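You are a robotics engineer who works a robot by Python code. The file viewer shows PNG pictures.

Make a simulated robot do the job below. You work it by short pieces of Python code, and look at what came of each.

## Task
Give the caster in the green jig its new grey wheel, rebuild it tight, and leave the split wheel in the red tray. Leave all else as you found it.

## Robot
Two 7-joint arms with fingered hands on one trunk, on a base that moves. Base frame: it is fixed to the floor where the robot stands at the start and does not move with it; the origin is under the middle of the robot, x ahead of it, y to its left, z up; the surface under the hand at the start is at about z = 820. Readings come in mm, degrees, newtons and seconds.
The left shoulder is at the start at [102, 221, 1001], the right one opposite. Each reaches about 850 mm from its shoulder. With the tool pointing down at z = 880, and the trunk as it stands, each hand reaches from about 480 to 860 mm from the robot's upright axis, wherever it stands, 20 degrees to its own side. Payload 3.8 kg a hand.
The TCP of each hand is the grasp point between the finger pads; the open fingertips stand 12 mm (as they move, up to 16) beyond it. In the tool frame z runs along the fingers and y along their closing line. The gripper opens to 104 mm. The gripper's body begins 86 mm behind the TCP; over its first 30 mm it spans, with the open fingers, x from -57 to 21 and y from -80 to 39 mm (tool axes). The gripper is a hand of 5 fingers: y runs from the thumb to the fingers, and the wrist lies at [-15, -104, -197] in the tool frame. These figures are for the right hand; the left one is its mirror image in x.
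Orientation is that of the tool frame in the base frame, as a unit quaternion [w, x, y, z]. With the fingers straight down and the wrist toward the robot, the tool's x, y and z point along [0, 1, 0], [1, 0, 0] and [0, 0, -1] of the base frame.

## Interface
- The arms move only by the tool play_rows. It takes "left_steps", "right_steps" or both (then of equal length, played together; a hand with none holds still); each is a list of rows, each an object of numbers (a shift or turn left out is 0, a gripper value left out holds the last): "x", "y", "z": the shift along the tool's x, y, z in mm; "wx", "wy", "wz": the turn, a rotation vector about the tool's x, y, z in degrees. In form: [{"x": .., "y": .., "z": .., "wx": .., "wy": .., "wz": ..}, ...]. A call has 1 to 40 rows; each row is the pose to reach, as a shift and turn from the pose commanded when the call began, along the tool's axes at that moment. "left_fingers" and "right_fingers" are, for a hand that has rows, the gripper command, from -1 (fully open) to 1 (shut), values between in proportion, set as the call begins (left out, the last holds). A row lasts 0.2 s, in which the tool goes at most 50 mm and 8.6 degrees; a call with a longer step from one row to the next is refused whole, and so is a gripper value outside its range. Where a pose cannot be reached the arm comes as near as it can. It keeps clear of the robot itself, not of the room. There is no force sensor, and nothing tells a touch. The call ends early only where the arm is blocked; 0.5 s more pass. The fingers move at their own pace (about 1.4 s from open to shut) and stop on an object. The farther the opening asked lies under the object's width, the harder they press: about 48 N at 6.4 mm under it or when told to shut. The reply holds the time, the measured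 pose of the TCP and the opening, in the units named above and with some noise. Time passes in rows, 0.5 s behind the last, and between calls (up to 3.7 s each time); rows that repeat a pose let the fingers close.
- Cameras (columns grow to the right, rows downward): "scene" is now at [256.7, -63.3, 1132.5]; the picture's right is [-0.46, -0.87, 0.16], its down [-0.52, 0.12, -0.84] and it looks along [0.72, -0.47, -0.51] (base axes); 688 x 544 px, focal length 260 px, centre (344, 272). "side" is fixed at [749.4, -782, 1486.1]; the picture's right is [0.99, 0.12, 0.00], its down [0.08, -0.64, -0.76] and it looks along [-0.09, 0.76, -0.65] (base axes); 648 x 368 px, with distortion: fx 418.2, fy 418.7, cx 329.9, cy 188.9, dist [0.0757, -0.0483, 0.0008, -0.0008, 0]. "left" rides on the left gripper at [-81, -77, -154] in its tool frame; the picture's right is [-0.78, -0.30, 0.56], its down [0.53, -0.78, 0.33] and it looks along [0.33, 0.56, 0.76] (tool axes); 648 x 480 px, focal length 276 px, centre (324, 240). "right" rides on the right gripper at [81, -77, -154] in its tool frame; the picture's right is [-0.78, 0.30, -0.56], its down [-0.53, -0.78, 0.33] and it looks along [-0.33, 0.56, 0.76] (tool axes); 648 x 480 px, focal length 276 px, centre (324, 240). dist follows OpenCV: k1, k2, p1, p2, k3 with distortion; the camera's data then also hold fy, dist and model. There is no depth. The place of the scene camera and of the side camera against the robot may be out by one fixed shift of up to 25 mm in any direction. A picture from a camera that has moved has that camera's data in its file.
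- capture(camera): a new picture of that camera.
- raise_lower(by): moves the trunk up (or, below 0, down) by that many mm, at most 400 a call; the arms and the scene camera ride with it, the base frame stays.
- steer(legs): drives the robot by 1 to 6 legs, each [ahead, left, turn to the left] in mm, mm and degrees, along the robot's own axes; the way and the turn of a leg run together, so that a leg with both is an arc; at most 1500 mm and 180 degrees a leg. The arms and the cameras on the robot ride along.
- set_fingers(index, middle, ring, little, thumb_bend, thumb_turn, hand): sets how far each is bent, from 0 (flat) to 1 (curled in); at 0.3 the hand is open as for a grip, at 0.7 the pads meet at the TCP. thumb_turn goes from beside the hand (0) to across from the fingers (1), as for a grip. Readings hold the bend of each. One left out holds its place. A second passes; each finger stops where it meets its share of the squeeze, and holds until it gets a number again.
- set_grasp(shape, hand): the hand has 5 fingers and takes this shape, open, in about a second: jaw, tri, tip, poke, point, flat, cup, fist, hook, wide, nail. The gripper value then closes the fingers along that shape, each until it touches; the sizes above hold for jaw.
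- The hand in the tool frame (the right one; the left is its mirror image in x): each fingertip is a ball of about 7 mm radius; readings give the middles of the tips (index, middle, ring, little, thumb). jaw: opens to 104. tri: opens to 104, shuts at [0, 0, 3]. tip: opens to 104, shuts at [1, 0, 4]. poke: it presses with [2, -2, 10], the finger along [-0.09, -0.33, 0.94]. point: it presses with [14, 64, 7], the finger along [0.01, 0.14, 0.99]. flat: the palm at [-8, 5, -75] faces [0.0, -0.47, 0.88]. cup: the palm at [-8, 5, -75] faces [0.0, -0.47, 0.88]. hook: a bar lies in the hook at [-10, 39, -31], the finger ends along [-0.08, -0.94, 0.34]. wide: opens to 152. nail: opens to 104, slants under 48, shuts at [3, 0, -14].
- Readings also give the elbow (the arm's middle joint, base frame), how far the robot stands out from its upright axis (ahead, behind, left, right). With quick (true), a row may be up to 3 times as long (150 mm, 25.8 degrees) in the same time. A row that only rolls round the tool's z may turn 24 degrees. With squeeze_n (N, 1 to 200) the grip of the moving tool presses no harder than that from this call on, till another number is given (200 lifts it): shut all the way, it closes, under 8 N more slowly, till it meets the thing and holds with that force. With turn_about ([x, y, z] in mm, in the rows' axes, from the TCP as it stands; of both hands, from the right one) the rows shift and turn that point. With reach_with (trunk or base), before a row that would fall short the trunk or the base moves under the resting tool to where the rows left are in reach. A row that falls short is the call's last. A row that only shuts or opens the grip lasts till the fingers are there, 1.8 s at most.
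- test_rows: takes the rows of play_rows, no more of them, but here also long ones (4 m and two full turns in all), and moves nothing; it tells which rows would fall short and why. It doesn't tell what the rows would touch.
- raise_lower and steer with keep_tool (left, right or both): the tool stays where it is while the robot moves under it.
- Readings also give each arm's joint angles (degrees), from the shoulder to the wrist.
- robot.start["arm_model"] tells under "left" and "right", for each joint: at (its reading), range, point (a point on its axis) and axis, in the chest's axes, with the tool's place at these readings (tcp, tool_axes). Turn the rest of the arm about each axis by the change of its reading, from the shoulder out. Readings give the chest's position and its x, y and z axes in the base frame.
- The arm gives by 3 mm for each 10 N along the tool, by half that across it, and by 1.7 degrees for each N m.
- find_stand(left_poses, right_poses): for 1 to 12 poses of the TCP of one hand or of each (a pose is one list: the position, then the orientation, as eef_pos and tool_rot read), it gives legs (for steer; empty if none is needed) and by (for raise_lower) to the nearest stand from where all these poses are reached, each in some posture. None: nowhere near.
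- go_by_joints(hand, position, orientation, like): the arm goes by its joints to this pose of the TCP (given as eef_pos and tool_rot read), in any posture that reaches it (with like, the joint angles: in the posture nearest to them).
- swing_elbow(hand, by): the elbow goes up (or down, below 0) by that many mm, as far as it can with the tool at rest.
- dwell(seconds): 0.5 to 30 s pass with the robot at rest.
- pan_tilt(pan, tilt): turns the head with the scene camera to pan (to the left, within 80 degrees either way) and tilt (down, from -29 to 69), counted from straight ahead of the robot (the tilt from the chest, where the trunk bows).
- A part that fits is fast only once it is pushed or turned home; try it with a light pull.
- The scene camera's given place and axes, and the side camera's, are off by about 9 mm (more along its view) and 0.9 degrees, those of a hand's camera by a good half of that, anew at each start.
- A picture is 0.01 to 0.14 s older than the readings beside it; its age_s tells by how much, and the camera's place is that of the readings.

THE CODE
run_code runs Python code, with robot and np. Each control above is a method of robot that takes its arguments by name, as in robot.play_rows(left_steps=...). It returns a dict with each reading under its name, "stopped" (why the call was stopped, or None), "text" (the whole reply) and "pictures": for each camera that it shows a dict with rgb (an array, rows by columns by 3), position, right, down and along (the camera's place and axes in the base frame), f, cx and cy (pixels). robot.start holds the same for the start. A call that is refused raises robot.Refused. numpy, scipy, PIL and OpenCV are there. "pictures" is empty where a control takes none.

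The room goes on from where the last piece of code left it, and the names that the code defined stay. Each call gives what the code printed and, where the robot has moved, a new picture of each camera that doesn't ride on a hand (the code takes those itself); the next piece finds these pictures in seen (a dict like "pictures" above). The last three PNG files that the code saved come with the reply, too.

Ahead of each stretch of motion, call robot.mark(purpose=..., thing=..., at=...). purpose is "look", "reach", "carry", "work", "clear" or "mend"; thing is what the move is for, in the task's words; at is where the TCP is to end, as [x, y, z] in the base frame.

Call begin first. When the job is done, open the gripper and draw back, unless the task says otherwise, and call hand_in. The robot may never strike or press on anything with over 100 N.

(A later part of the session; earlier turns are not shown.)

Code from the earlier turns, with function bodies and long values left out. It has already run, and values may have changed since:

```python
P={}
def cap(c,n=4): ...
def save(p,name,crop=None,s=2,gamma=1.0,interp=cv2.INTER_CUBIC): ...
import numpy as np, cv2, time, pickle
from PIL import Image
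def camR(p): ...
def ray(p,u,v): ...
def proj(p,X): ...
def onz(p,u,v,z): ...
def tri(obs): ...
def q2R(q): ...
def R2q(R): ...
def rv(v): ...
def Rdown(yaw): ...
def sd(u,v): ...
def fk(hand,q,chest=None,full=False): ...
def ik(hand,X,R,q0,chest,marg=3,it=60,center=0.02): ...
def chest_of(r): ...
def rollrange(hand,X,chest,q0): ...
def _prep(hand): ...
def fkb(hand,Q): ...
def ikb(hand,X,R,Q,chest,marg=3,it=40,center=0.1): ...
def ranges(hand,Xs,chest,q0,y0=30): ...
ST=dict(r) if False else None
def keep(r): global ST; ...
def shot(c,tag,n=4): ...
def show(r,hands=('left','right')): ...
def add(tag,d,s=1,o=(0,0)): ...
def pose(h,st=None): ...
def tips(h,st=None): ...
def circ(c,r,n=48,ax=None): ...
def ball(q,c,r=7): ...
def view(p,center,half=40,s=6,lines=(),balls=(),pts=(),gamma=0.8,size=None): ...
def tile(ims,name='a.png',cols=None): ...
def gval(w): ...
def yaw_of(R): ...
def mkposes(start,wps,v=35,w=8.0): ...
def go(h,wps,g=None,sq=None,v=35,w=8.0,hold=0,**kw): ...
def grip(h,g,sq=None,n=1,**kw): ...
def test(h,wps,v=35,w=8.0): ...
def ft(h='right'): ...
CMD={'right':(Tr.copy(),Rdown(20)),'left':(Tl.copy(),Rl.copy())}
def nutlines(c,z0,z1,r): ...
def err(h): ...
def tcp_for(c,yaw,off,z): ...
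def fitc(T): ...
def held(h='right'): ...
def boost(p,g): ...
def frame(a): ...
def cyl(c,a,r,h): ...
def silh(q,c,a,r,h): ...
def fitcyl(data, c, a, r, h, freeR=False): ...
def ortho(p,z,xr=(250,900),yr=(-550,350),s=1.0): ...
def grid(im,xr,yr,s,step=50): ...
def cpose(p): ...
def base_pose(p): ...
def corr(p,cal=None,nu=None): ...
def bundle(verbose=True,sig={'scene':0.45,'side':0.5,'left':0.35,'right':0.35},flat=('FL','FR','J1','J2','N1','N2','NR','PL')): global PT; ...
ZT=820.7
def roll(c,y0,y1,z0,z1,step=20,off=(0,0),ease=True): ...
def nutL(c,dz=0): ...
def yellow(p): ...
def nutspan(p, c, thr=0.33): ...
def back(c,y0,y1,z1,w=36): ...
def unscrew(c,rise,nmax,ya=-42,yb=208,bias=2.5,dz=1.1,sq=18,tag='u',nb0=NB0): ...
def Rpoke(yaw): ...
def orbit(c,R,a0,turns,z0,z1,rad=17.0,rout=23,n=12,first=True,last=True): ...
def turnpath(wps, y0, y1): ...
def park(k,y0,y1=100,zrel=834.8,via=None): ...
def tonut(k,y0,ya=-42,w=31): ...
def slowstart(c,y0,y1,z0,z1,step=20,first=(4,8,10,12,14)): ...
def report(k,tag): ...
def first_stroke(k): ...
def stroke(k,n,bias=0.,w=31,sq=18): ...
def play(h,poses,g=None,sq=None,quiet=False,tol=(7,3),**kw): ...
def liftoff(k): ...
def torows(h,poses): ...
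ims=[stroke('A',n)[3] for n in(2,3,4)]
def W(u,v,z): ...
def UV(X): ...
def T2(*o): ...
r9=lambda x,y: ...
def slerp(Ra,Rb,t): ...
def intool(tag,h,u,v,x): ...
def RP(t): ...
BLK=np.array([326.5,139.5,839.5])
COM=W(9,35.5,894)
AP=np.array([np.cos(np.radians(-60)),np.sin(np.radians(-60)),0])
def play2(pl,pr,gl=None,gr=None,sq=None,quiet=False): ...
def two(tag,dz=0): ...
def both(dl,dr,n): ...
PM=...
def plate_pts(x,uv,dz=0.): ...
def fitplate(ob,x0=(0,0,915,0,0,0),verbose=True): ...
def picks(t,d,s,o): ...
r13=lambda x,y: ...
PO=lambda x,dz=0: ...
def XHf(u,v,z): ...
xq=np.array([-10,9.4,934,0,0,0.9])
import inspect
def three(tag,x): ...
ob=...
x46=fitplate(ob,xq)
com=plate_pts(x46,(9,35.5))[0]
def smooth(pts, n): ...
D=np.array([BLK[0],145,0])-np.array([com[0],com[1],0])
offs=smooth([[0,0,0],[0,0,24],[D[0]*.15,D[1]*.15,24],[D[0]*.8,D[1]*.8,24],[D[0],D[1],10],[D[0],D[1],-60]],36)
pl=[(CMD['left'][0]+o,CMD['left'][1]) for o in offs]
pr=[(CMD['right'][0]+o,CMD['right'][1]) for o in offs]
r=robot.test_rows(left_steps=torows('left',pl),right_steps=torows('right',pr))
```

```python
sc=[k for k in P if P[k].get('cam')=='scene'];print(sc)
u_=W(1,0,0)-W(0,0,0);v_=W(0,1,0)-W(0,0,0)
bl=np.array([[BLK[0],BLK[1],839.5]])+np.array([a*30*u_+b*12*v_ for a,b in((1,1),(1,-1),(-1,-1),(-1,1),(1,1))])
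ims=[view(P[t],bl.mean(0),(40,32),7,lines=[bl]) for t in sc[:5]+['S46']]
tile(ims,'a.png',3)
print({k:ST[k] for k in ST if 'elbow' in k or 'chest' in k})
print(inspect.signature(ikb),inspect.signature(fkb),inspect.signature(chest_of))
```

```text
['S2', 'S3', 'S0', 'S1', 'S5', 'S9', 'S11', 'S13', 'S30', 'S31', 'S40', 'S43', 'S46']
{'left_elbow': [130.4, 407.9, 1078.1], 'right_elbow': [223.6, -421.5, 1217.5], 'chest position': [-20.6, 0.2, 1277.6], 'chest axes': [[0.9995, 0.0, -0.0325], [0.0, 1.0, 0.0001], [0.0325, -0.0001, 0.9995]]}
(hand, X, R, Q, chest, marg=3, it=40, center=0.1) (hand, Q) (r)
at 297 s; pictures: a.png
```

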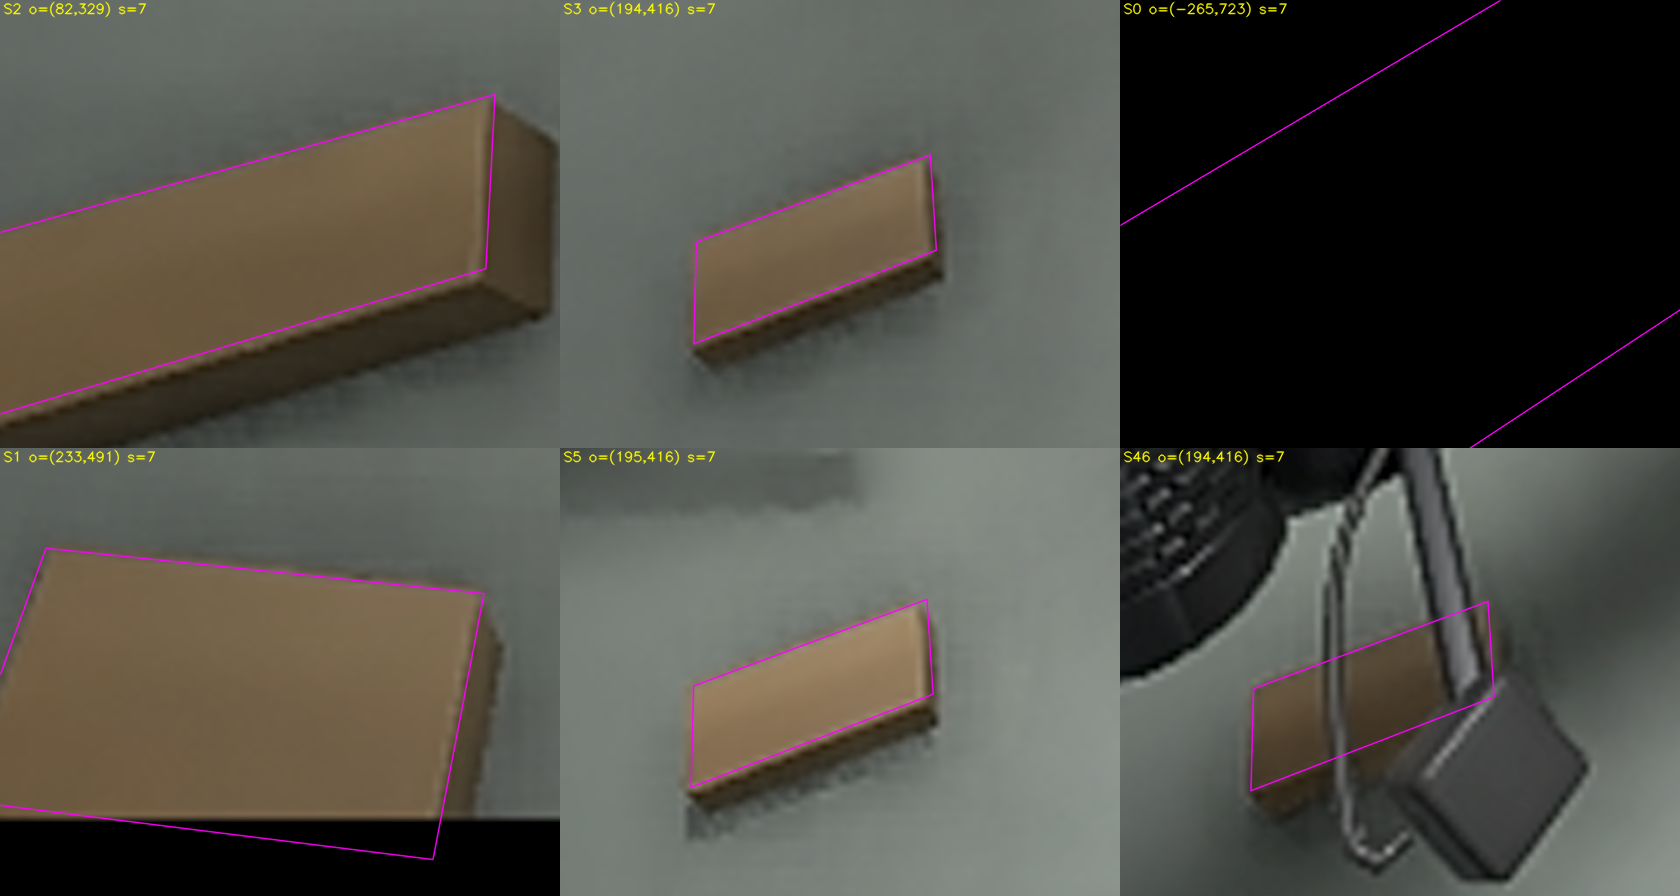

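```python
robot.mark(purpose='carry',thing='side plate of the caster, to the wooden block',at=[float(a) for a in pr[-1][0]])
X46={h:CMD[h][0].copy() for h in ('left','right')}
play2(pl,pr)
shot('right','R47');shot('left','L47');shot('scene','S47');shot('side','SD47')
def shiftx(x,o):
    y=np.array(x,float).copy();y[:3]+=[o@u_,o@v_,o[2]];return y
x47=shiftx(x46,offs[-1]);three('47',x47)
tile([view(P['S47'],plate_pts(x47,(9,35))[0],(75,55),8,lines=[PO(x47),bl],balls=list(tips('left'))+list(tips('right')))],'b.png')
print(ST['left_elbow'],ST['chest position'])
```

```text
left t 304.4 [319.8 181.3 878.7] err [ 1.86 -0.29 -1.92] [-0.16 -0.04 -0.02] w 70.5
right t 304.4 [359.7  96.6 871.8] err [ 1.32  0.15 -1.6 ] [0.1  0.19 0.02] w 35.9
[-22.4, 473.8, 1135.3] [-20.7, 0.5, 1277.8]
at 305 s; pictures: scene, side, a.png, b.png
```

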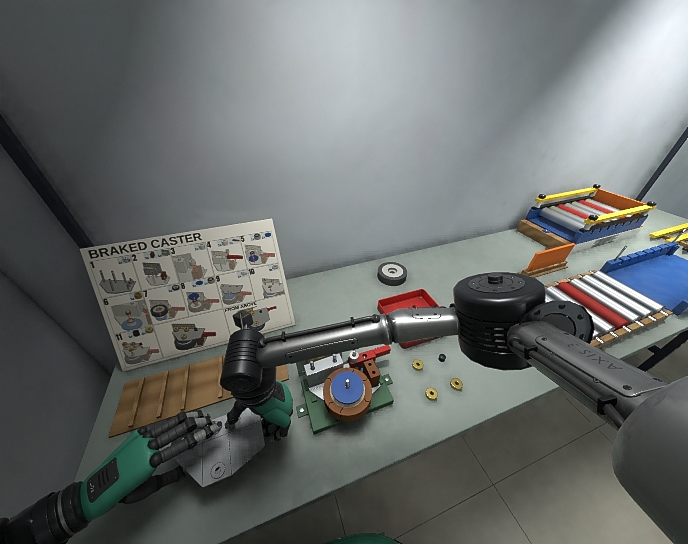

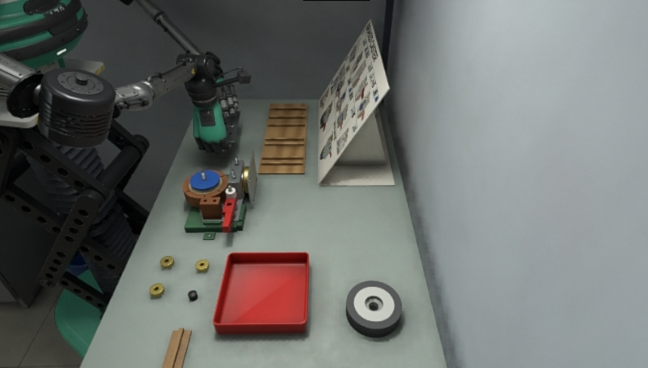

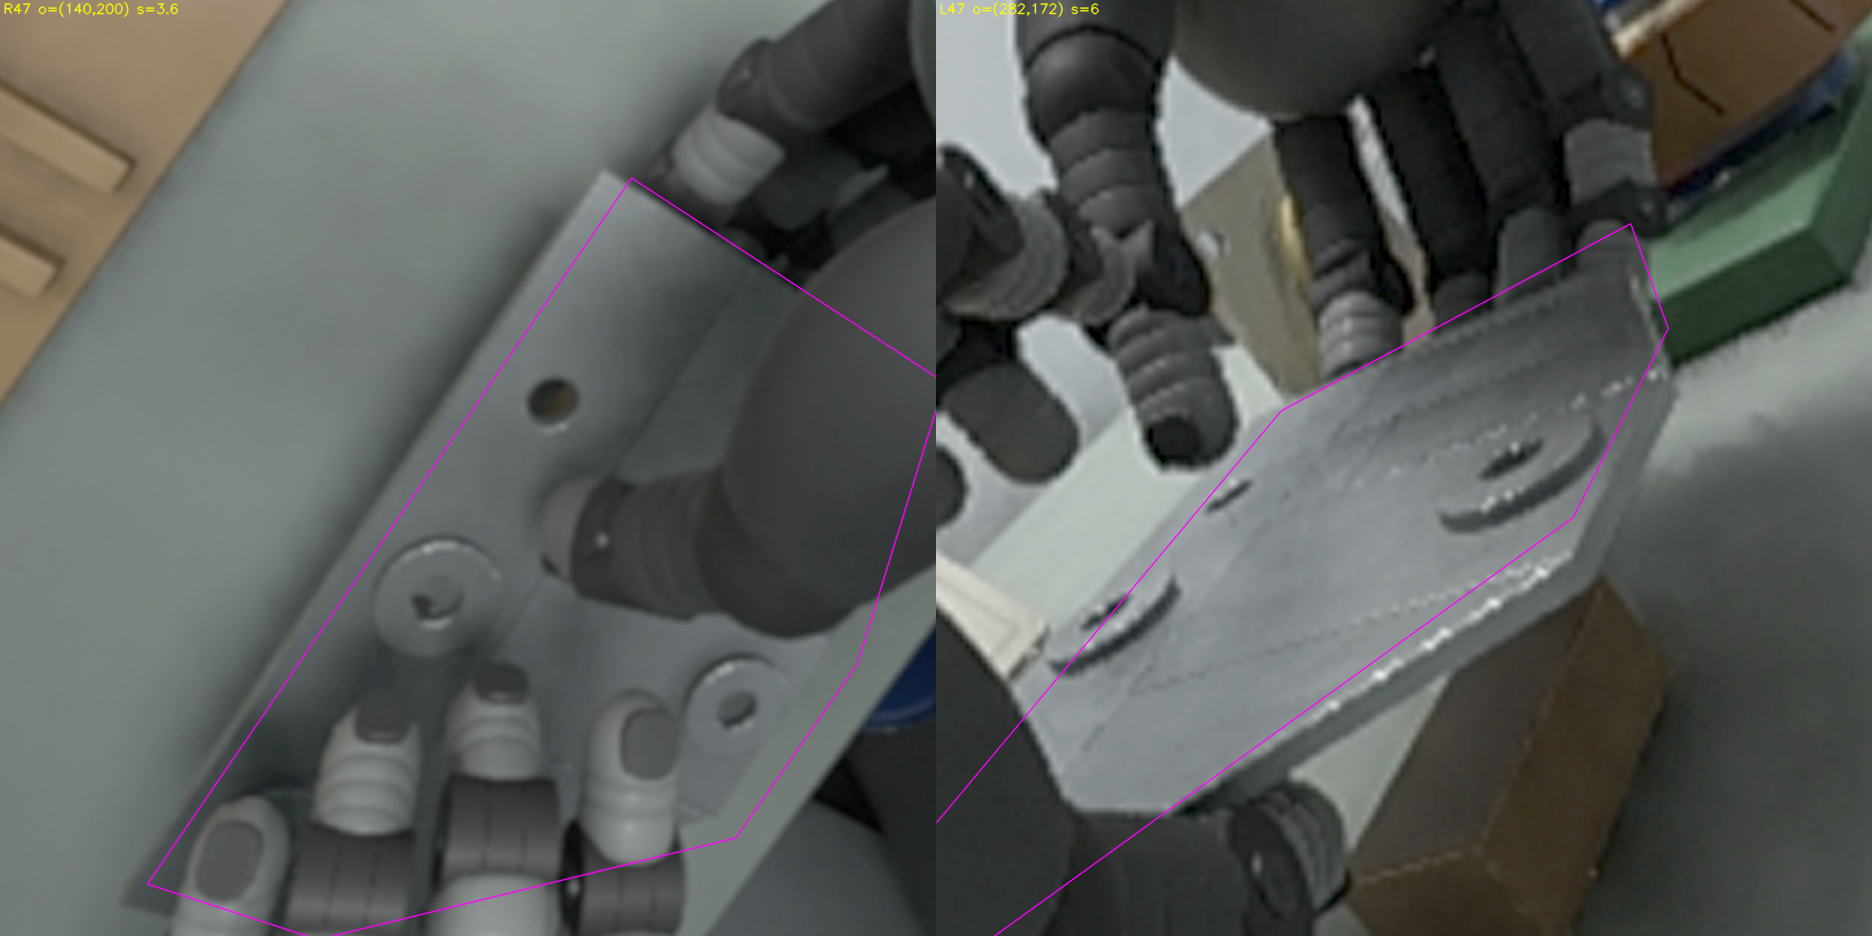

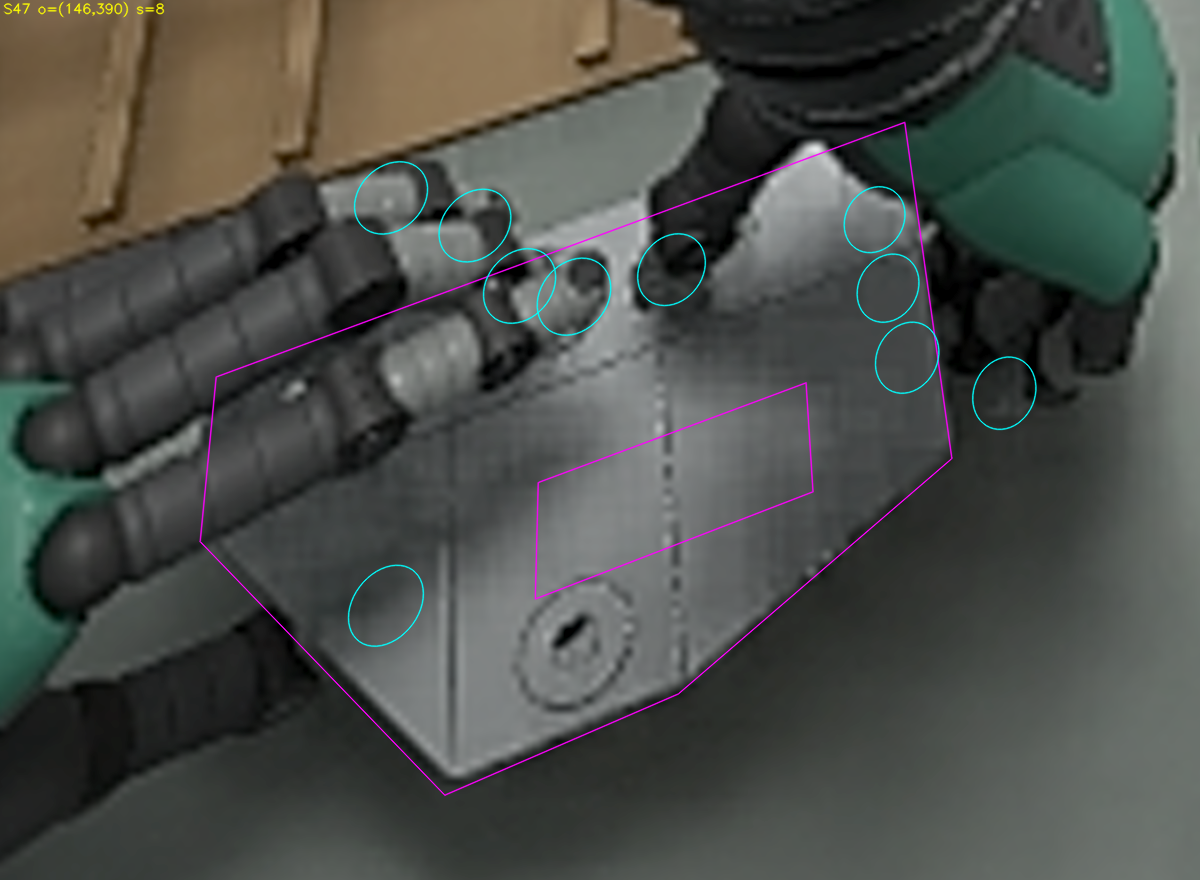

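```python
ob=picks('R47',{'FR':(605,170),'hD':(552,400),'FL':(121,903)},3.6,(140,200))+picks('L47',{'N1':(1664-936,372),'N2':(1570-936,555),'hD':(1228-936,495)},6,(282,172))+picks('S47',{'N2':(455,778),'N1':(685,678),'J2':(658,345)},8,(146,390))
x47=fitplate(ob,x47);com=plate_pts(x47,(9,35.5))[0];print('com',com,'rel block uv',(com-BLK)@u_,(com-BLK)@v_)
print(np.round(plate_pts(x47,[PM[k] for k in ('FL','FR','NR','N1','N2','PL')]),1))
print(tips('left')[4],tips('right'))
blb=bl.copy();blb[:,2]=ZT
tile([view(P['L47'],(380,290),(110,110),5,lines=[PO(x47),bl,blb],gamma=.6)],'a.png')
```

```text
plate [-251.62  -43.16  872.76    5.16    1.04    2.39] res [0.5 0.1 1.  0.6 0.4 0.7 0.  0.2 0.1]
com [330.35 145.97 875.82] rel block uv -5.8514711331106115 4.741072024202717
[[358.3 233.2 881.1]
 [386.4  84.4 878.6]
 [311.1  70.2 871.7]
 [279.1 123.3 870.7]
 [271.  166.3 871.4]
 [325.4 226.9 878. ]]
[308.62 191.44 859.86] [[366.23  91.77 863.71]
 [350.8   88.33 861.21]
 [333.73  82.79 863.  ]
 [322.03  60.82 861.81]
 [350.74 129.11 893.44]]
at 305 s; pictures: a.png
```

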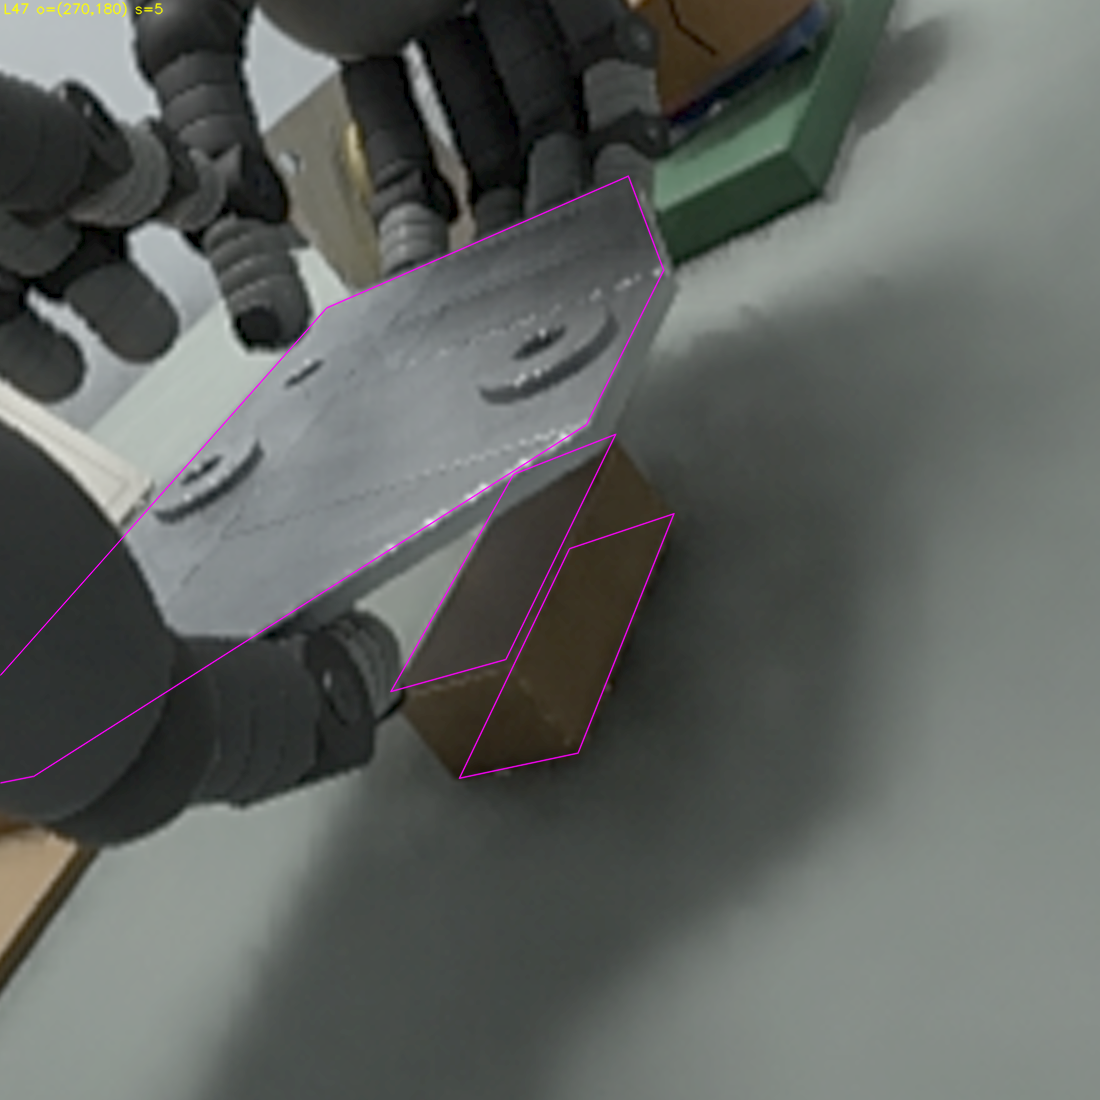

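```python
pg=np.array([PM[k] for k in ('FL','FR','NR','N1','N2','PL')]);x_,y_=pg.T;cr=x_*np.roll(y_,-1)-np.roll(x_,-1)*y_
print('centroid',((x_+np.roll(x_,-1))*cr).sum()/3/cr.sum(),((y_+np.roll(y_,-1))*cr).sum()/3/cr.sum())
d=-3.8*v_+np.array([0,0,-32.0])
offs=smooth([[0,0,0],d*[1,1,.5],d],9)
pl=[(CMD['left'][0]+o,CMD['left'][1]) for o in offs];pr=[(CMD['right'][0]+o,CMD['right'][1]) for o in offs]
play2(pl,pr)
shot('right','R48');shot('left','L48');shot('scene','S48');shot('side','SD48')
x48=shiftx(x47,d+[0,0,1]);x48[3:5]=0;x48[2]=843.5;three('48',x48)
print(tips('left')[4],tips('right'))
tile([view(P['L48'],(380,290),(110,110),4,lines=[PO(x48),bl,blb],gamma=.6),view(P['S48'],plate_pts(x48,(9,35))[0],(60,55),8,lines=[PO(x48),bl])],'b.png')
```

```text
centroid 8.88970801150216 35.596600306540296
left t 306.8 [314.6 180.3 847.4] err [ 0.42 -0.74 -1.22] [-0.06  0.03  0.1 ] w 70.4
right t 306.8 [355.5  97.1 840.5] err [ 0.88  1.19 -0.9 ] [0.21 0.2  0.02] w 35.9
[303.82 189.89 828.73] [[362.03  92.29 832.4 ]
 [346.6   88.85 829.9 ]
 [329.53  83.31 831.67]
 [317.83  61.34 830.45]
 [346.54 129.57 862.21]]
at 307 s; pictures: scene, side, a.png, b.png
```

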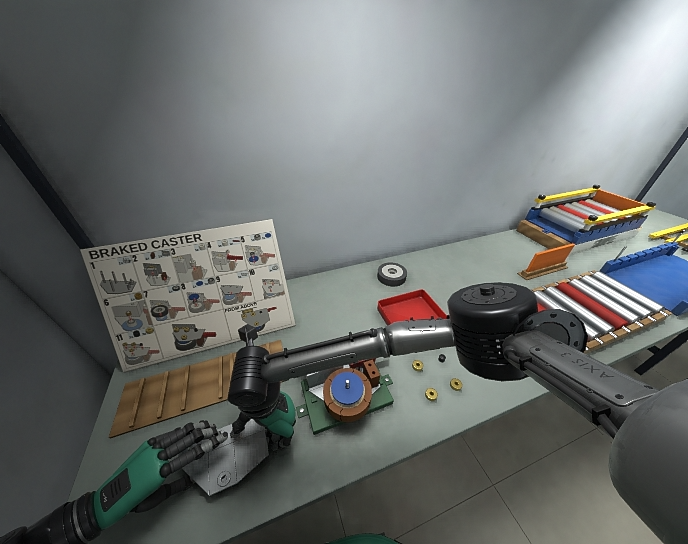

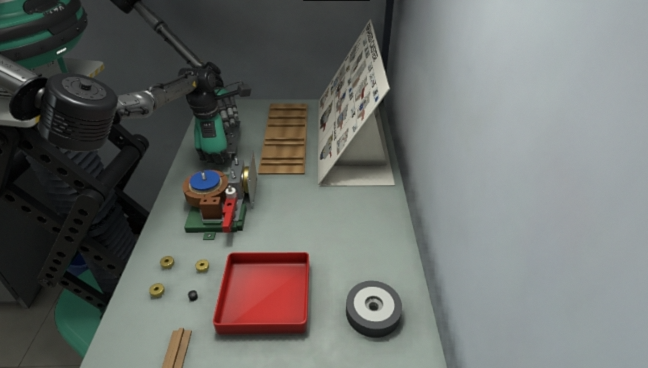

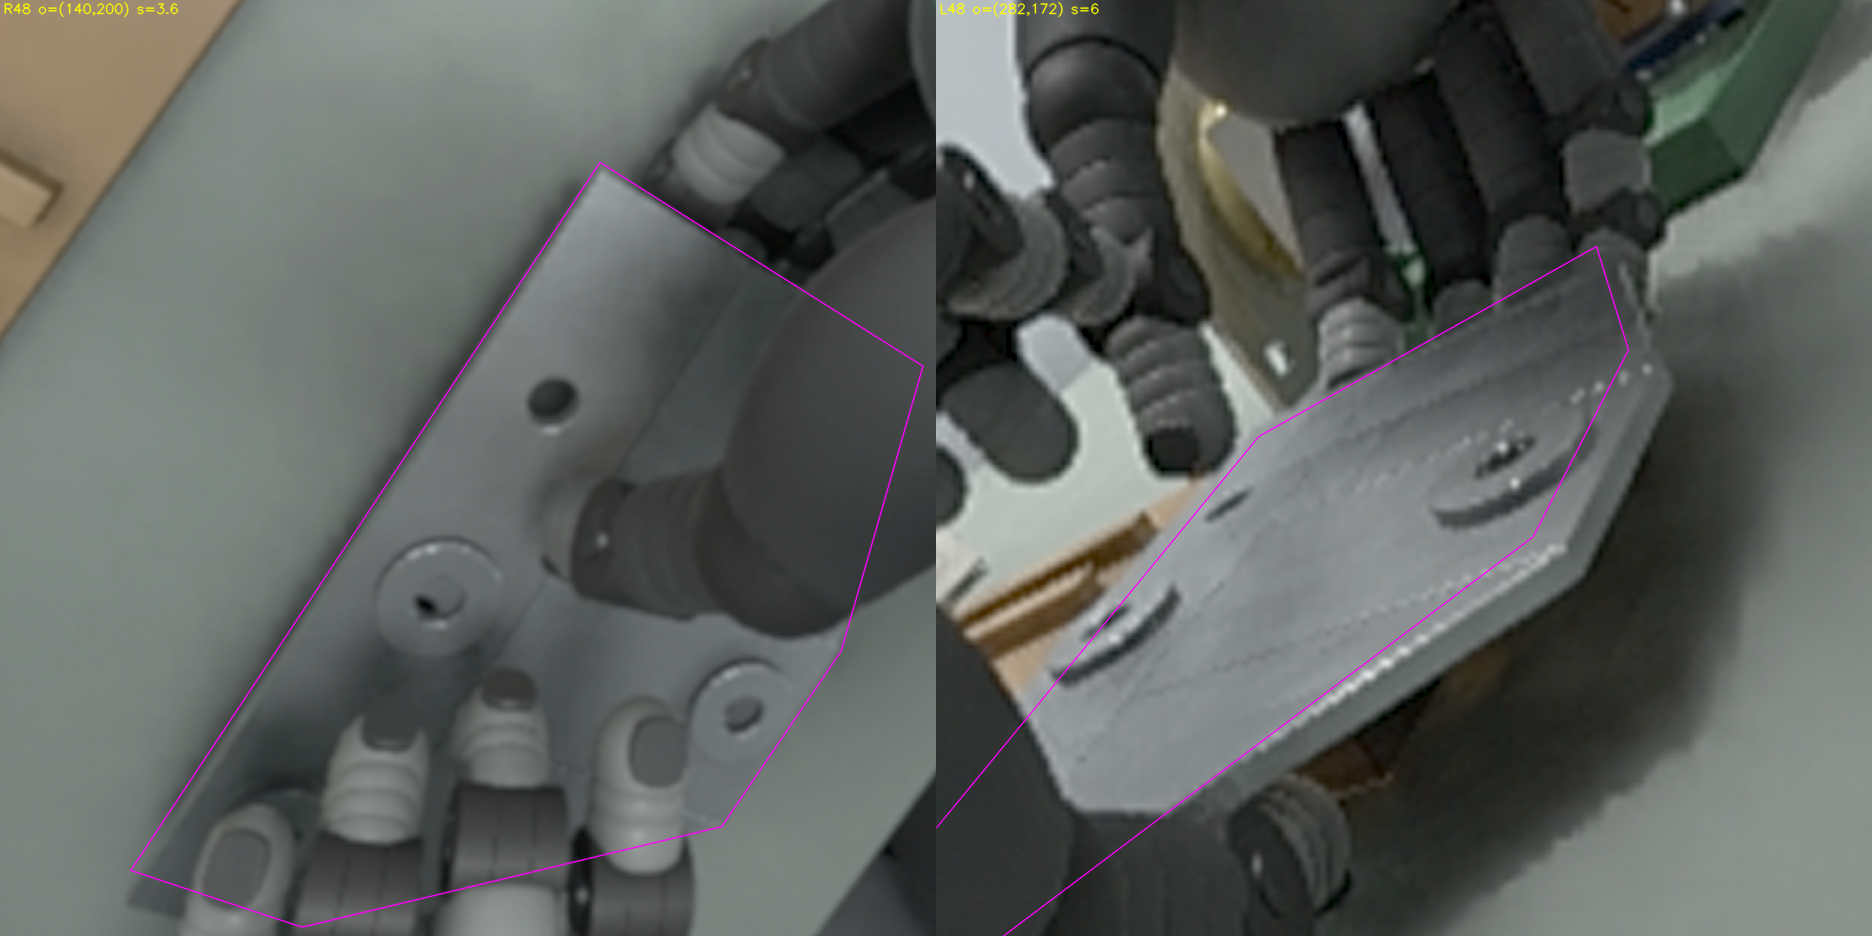

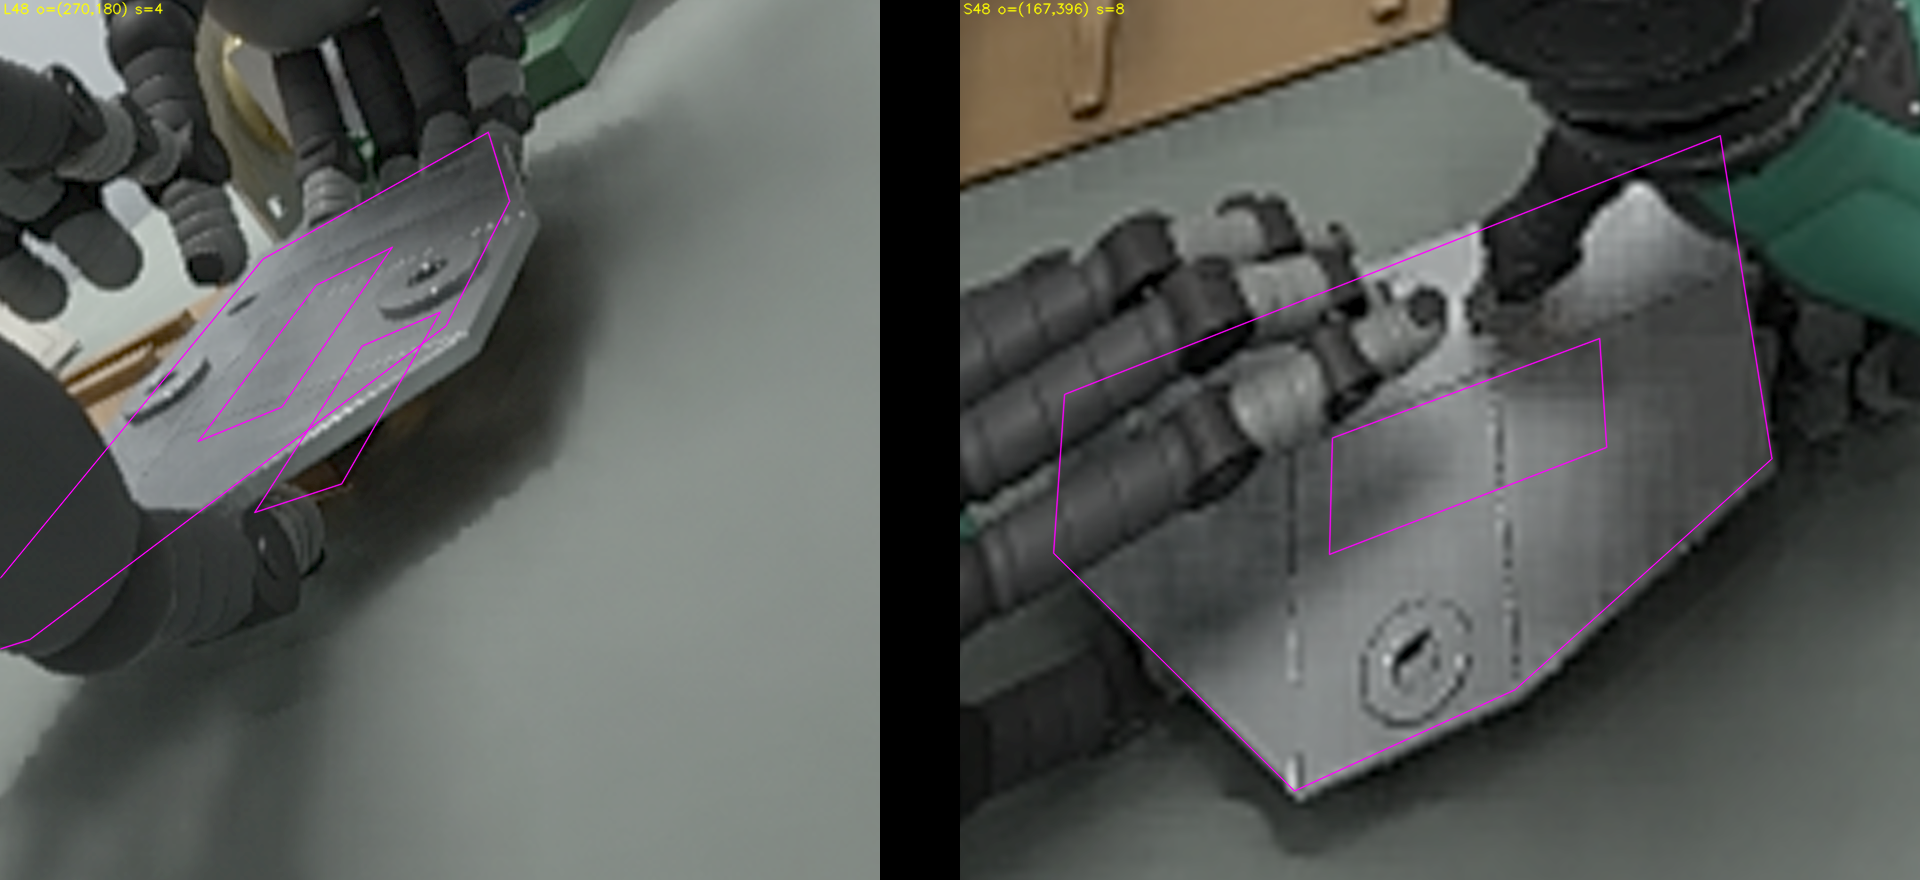

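```python
robot.mark(purpose='clear',thing='side plate on the wooden block',at=[float(a) for a in CMD['right'][0]+24*u_])
X48={h:CMD[h][0].copy() for h in ('left','right')}
s=[1,2.2,3.6,5.2,7,9.5,12.5,16,20,23,24]
pl=[(CMD['left'][0]-AP*k+[0,0,-0.3],CMD['left'][1]) for k in s];pr=[(CMD['right'][0]+u_*k+[0,0,-min(k*.3,0.8)],CMD['right'][1]) for k in s]
print(AP)
play2(pl,pr)
shot('right','R49');shot('left','L49');shot('scene','S49');shot('side','SD49')
tile([view(P['R49'],(250,340),(130,130),3.6,lines=[PO(x48)],gamma=.7),view(P['L49'],(360,250),(78,78),6,lines=[PO(x48)],gamma=.6)],'a.png')
tile([view(P['S49'],plate_pts(x48,(9,35))[0],(70,55),8,lines=[PO(x48),bl])],'b.png')
```

```text
[ 0.5  -0.87  0.  ]
left t 309.3 [302.5 202.4 847.3] err [ 0.32  0.58 -1.02] [ 0.06  0.13 -0.07] w 69.0
right t 309.3 [358.3  72.9 841.7] err [0.23 0.74 1.1 ] [0.1  0.16 0.13] w 34.1
at 309 s; pictures: scene, side, a.png, b.png
```

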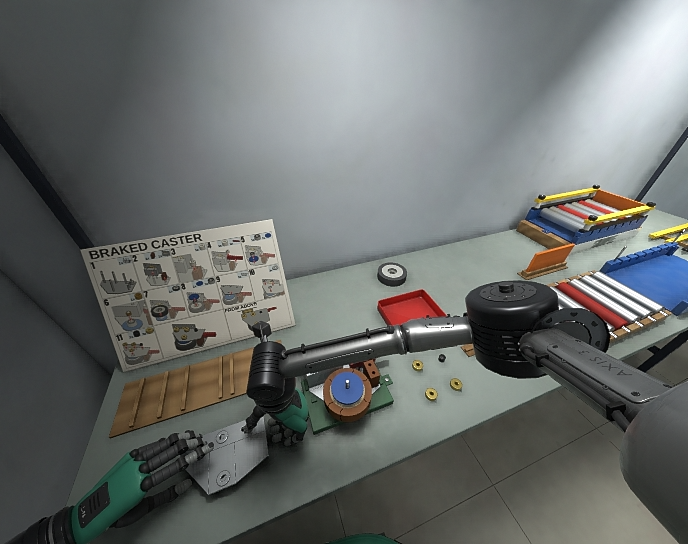

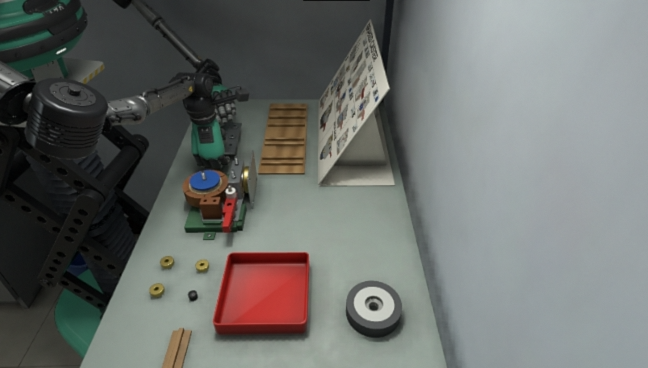

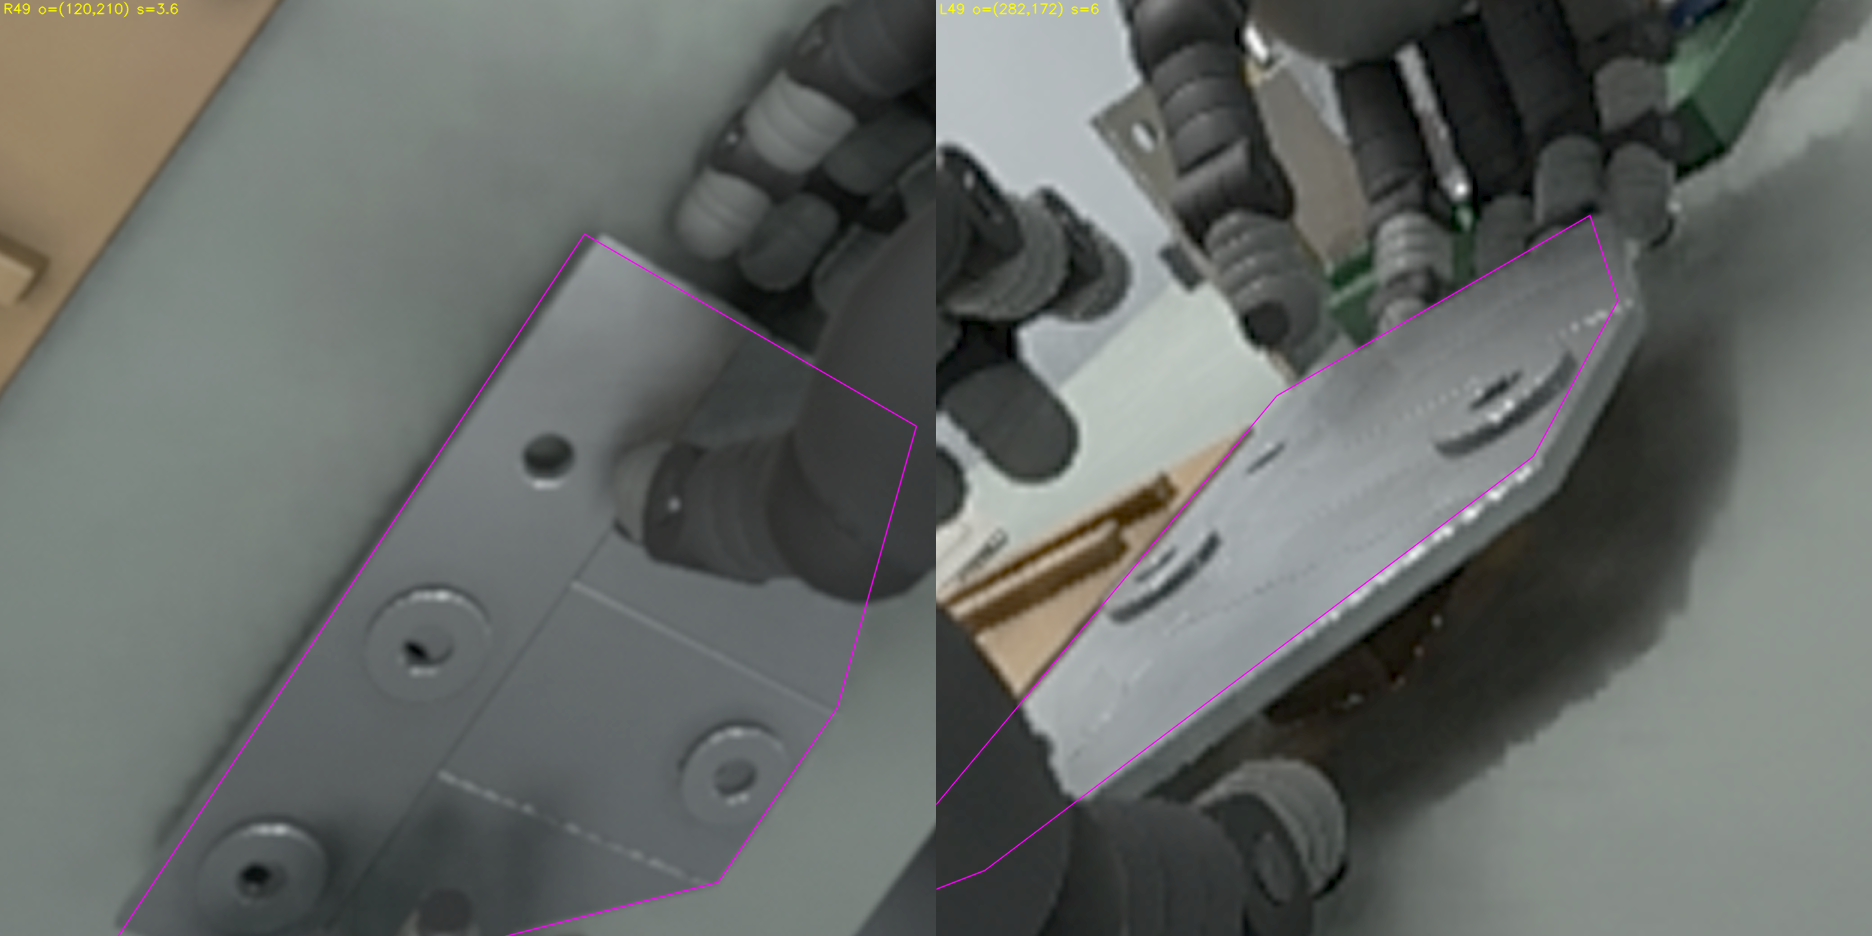

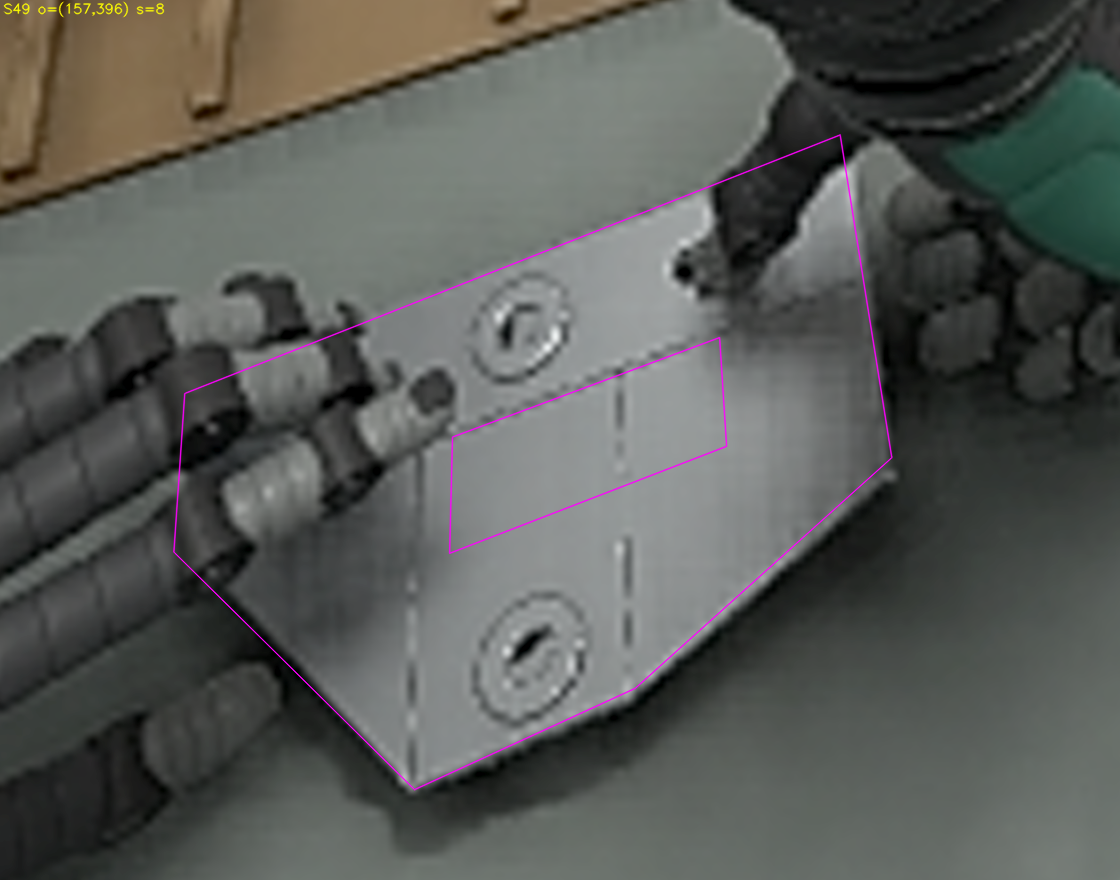

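```python
ob=picks('R49',{'FR':(600,232),'hD':(547,458),'FL':(116,922),'J2':(571,580),'J1':(439,771),'N2':(716,886),'N1':(838,712)},3.6,(120,210))+picks('S49',{'N2':(413,790),'N1':(632,695),'NR':(890,470),'J2':(620,372)},8,(157,396))+picks('L49',{'hD':(1266-936,458),'N2':(1540-936,462),'N1':(1630-936,300)},6,(282,172))
x49=fitplate(ob,x48);com=plate_pts(x49,(9,35.5))[0];print('com',com,'rel block uv',(com-BLK)@u_,(com-BLK)@v_)
for t in ('S1','S2'):
    Image.fromarray(P[t]['rgb']).save('c.png')
tile([P['S1']['rgb'],P['S2']['rgb']],'a.png')
tile([view(P['L46'],W(0,0,880),(110,95),5,gamma=.6)],'b.png')
print(list(P.keys()))
```

```text
plate [-252.12  -47.68  842.98   -0.35   -0.19    0.97] res [0.5 0.5 0.5 0.8 0.5 0.4 0.2 0.2 0.2 0.1 0.3 0.6 0.9 0.8]
com [325.87 144.97 842.79] rel block uv -5.499510582206252 0.16208017547736295
['scene', 'side', 'left', 'right', 'scene_sheet', 'S2', 'S3', 'L1', 'R1', 'L2', 'R2', 'R2b', 'L2b', 'S0', 'S1', 'L0', 'SD', 'R0', 'R3', 'L3', 'R4', 'L4', 'R5', 'L5', 'SD5', 'S5', 'R6', 'L6', 'R7', 'L7', 'SD7', 'R8', 'L8', 'R9', 'L9', 'S9', 'R10', 'L10', 'R11', 'SD11', 'S11', 'R12', 'R13', 'SD13', 'S13', 'R14', 'L14', 'R15', 'L15', 'R16', 'L16', 'R17', 'L17', 'R18', 'L18', 'R19', 'L19', 'R20', 'L20', 'uL', 'uR', 'R21', 'L21', 'L22', 'L23', 'R23', 'L24', 'R24', 'L25', 'R25', 'L26', 'R26', 'pk1', 'parkC', 'apB', 'apLB', 'B0L', 'B0R', 'B1L', 'B1R', 'B2L', 'B2R', 'B3L', 'B3R', 'B4L', 'B4R', 'B5L', 'B5R', 'liftB', 'parkB', 'apA', 'apLA', 'A0L', 'A0R', 'A1L', 'A1R', 'A2L', 'A2R', 'A3L', 'A3R', 'A4L', 'A4R', 'A5L', 'A5R', 'liftA', 'parkA', 'L30', 'S30', 'SD30', 'L31', 'R31', 'S31', 'SD31', 'L32', 'R32', 'SD32', 'L33', 'R33', 'SD33', 'L34', 'R34', 'SD34', 'L35', 'R35', 'L36', 'R36', 'L37', 'R37', 'L38', 'L39', 'R39', 'L40', 'R40', 'SD40', 'S40', 'L41', 'R41',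 'L42', 'R42', 'L43', 'R43', 'SD43', 'S43', 'R44', 'L44', 'R45', 'L45', 'R46', 'L46', 'SD46', 'S46', 'R47', 'L47', 'S47', 'SD47', 'R48', 'L48', 'S48', 'SD48', 'R49', 'L49', 'S49', 'SD49']
at 309 s; pictures: c.png, a.png, b.png
```

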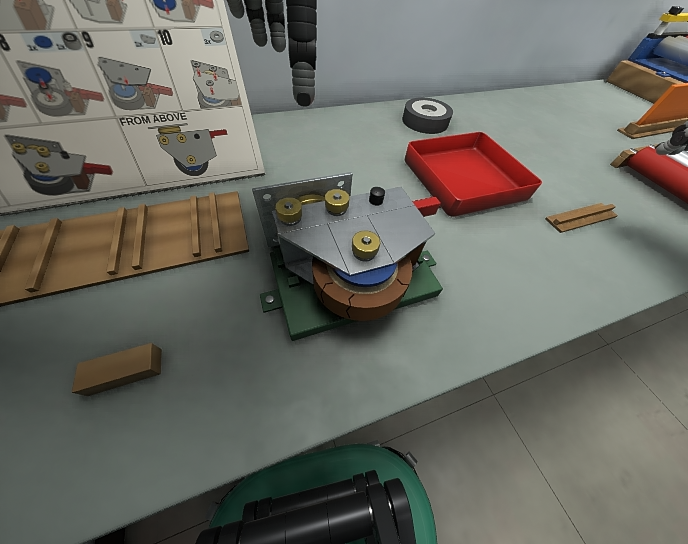

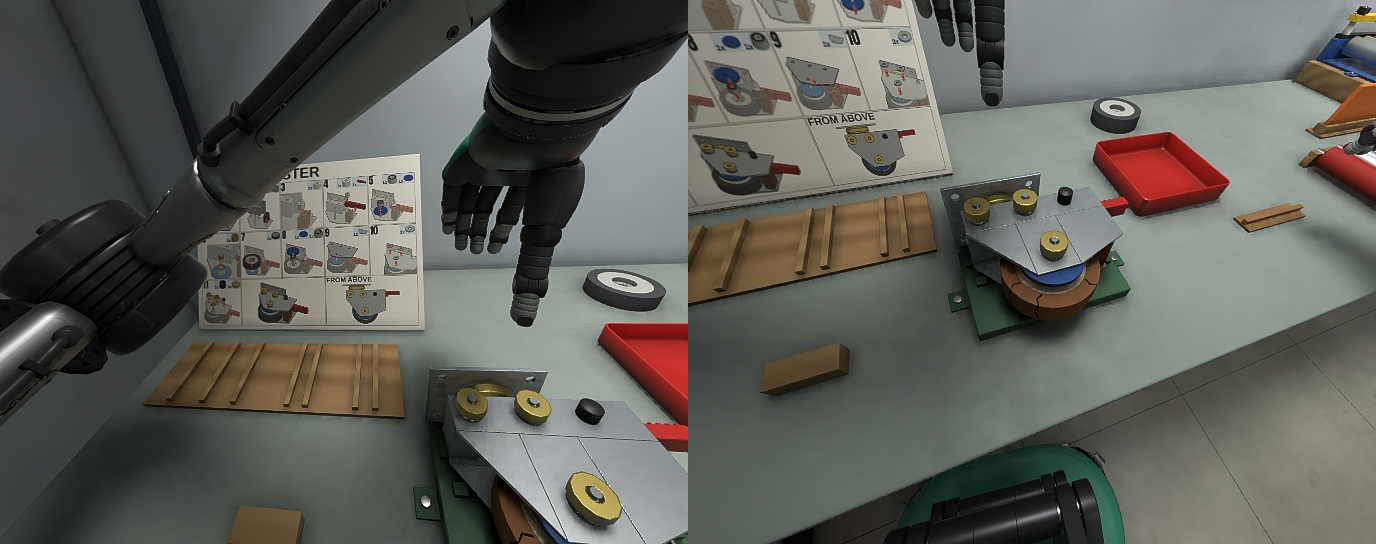

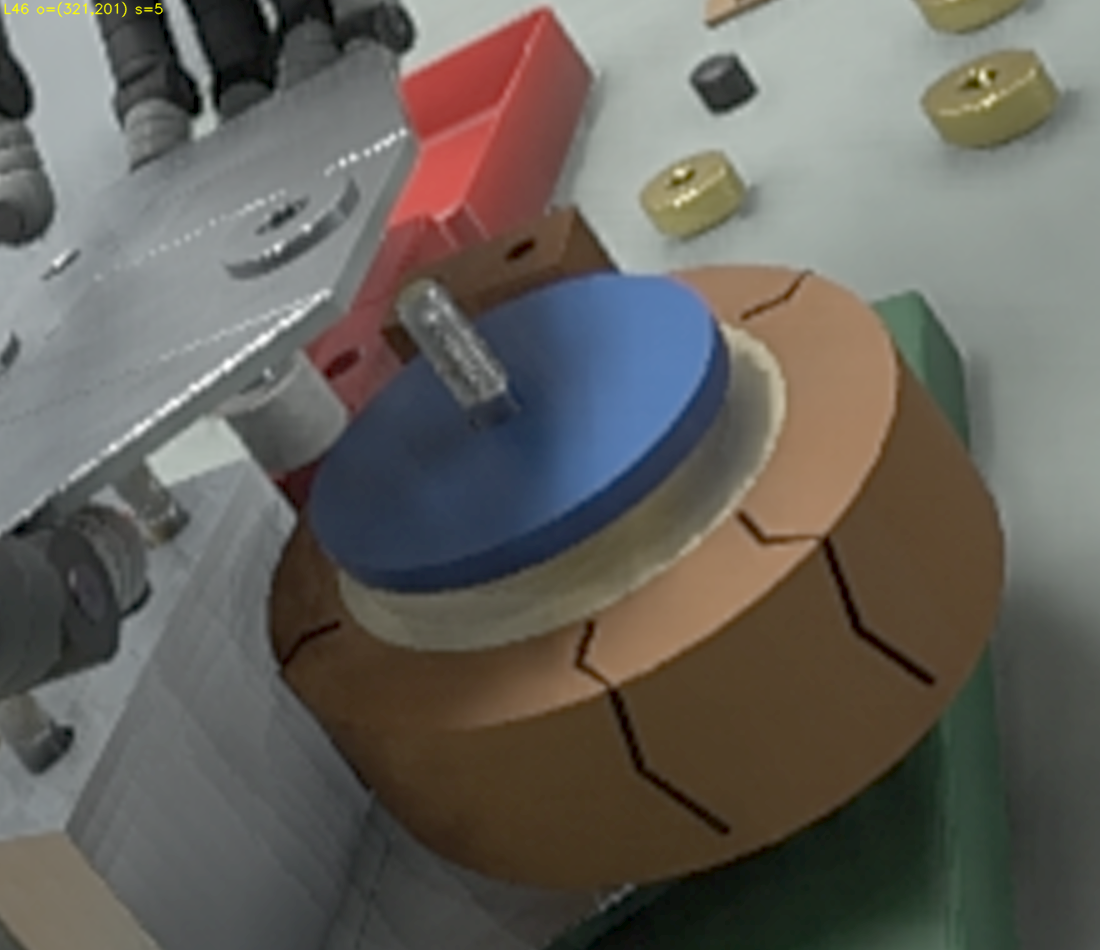

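```python
def crop(t,x0,y0,x1,y1,s):
    return cv2.resize(P[t]['rgb'][y0:y1,x0:x1],None,fx=s,fy=s,interpolation=cv2.INTER_CUBIC)
tile([crop('S2',0,20,110,125,8),crop('S1',195,165,425,290,4)],'a.png')
tile([P[t]['rgb'] for t in ('L1','R1','L2','R2','L2b','R2b')],'b.png',3)
tile([crop('SD49',335,270,415,345,10),crop('SD49',175,150,265,245,8)],'c.png')
```

```text
at 309 s; pictures: a.png, b.png, c.png
```

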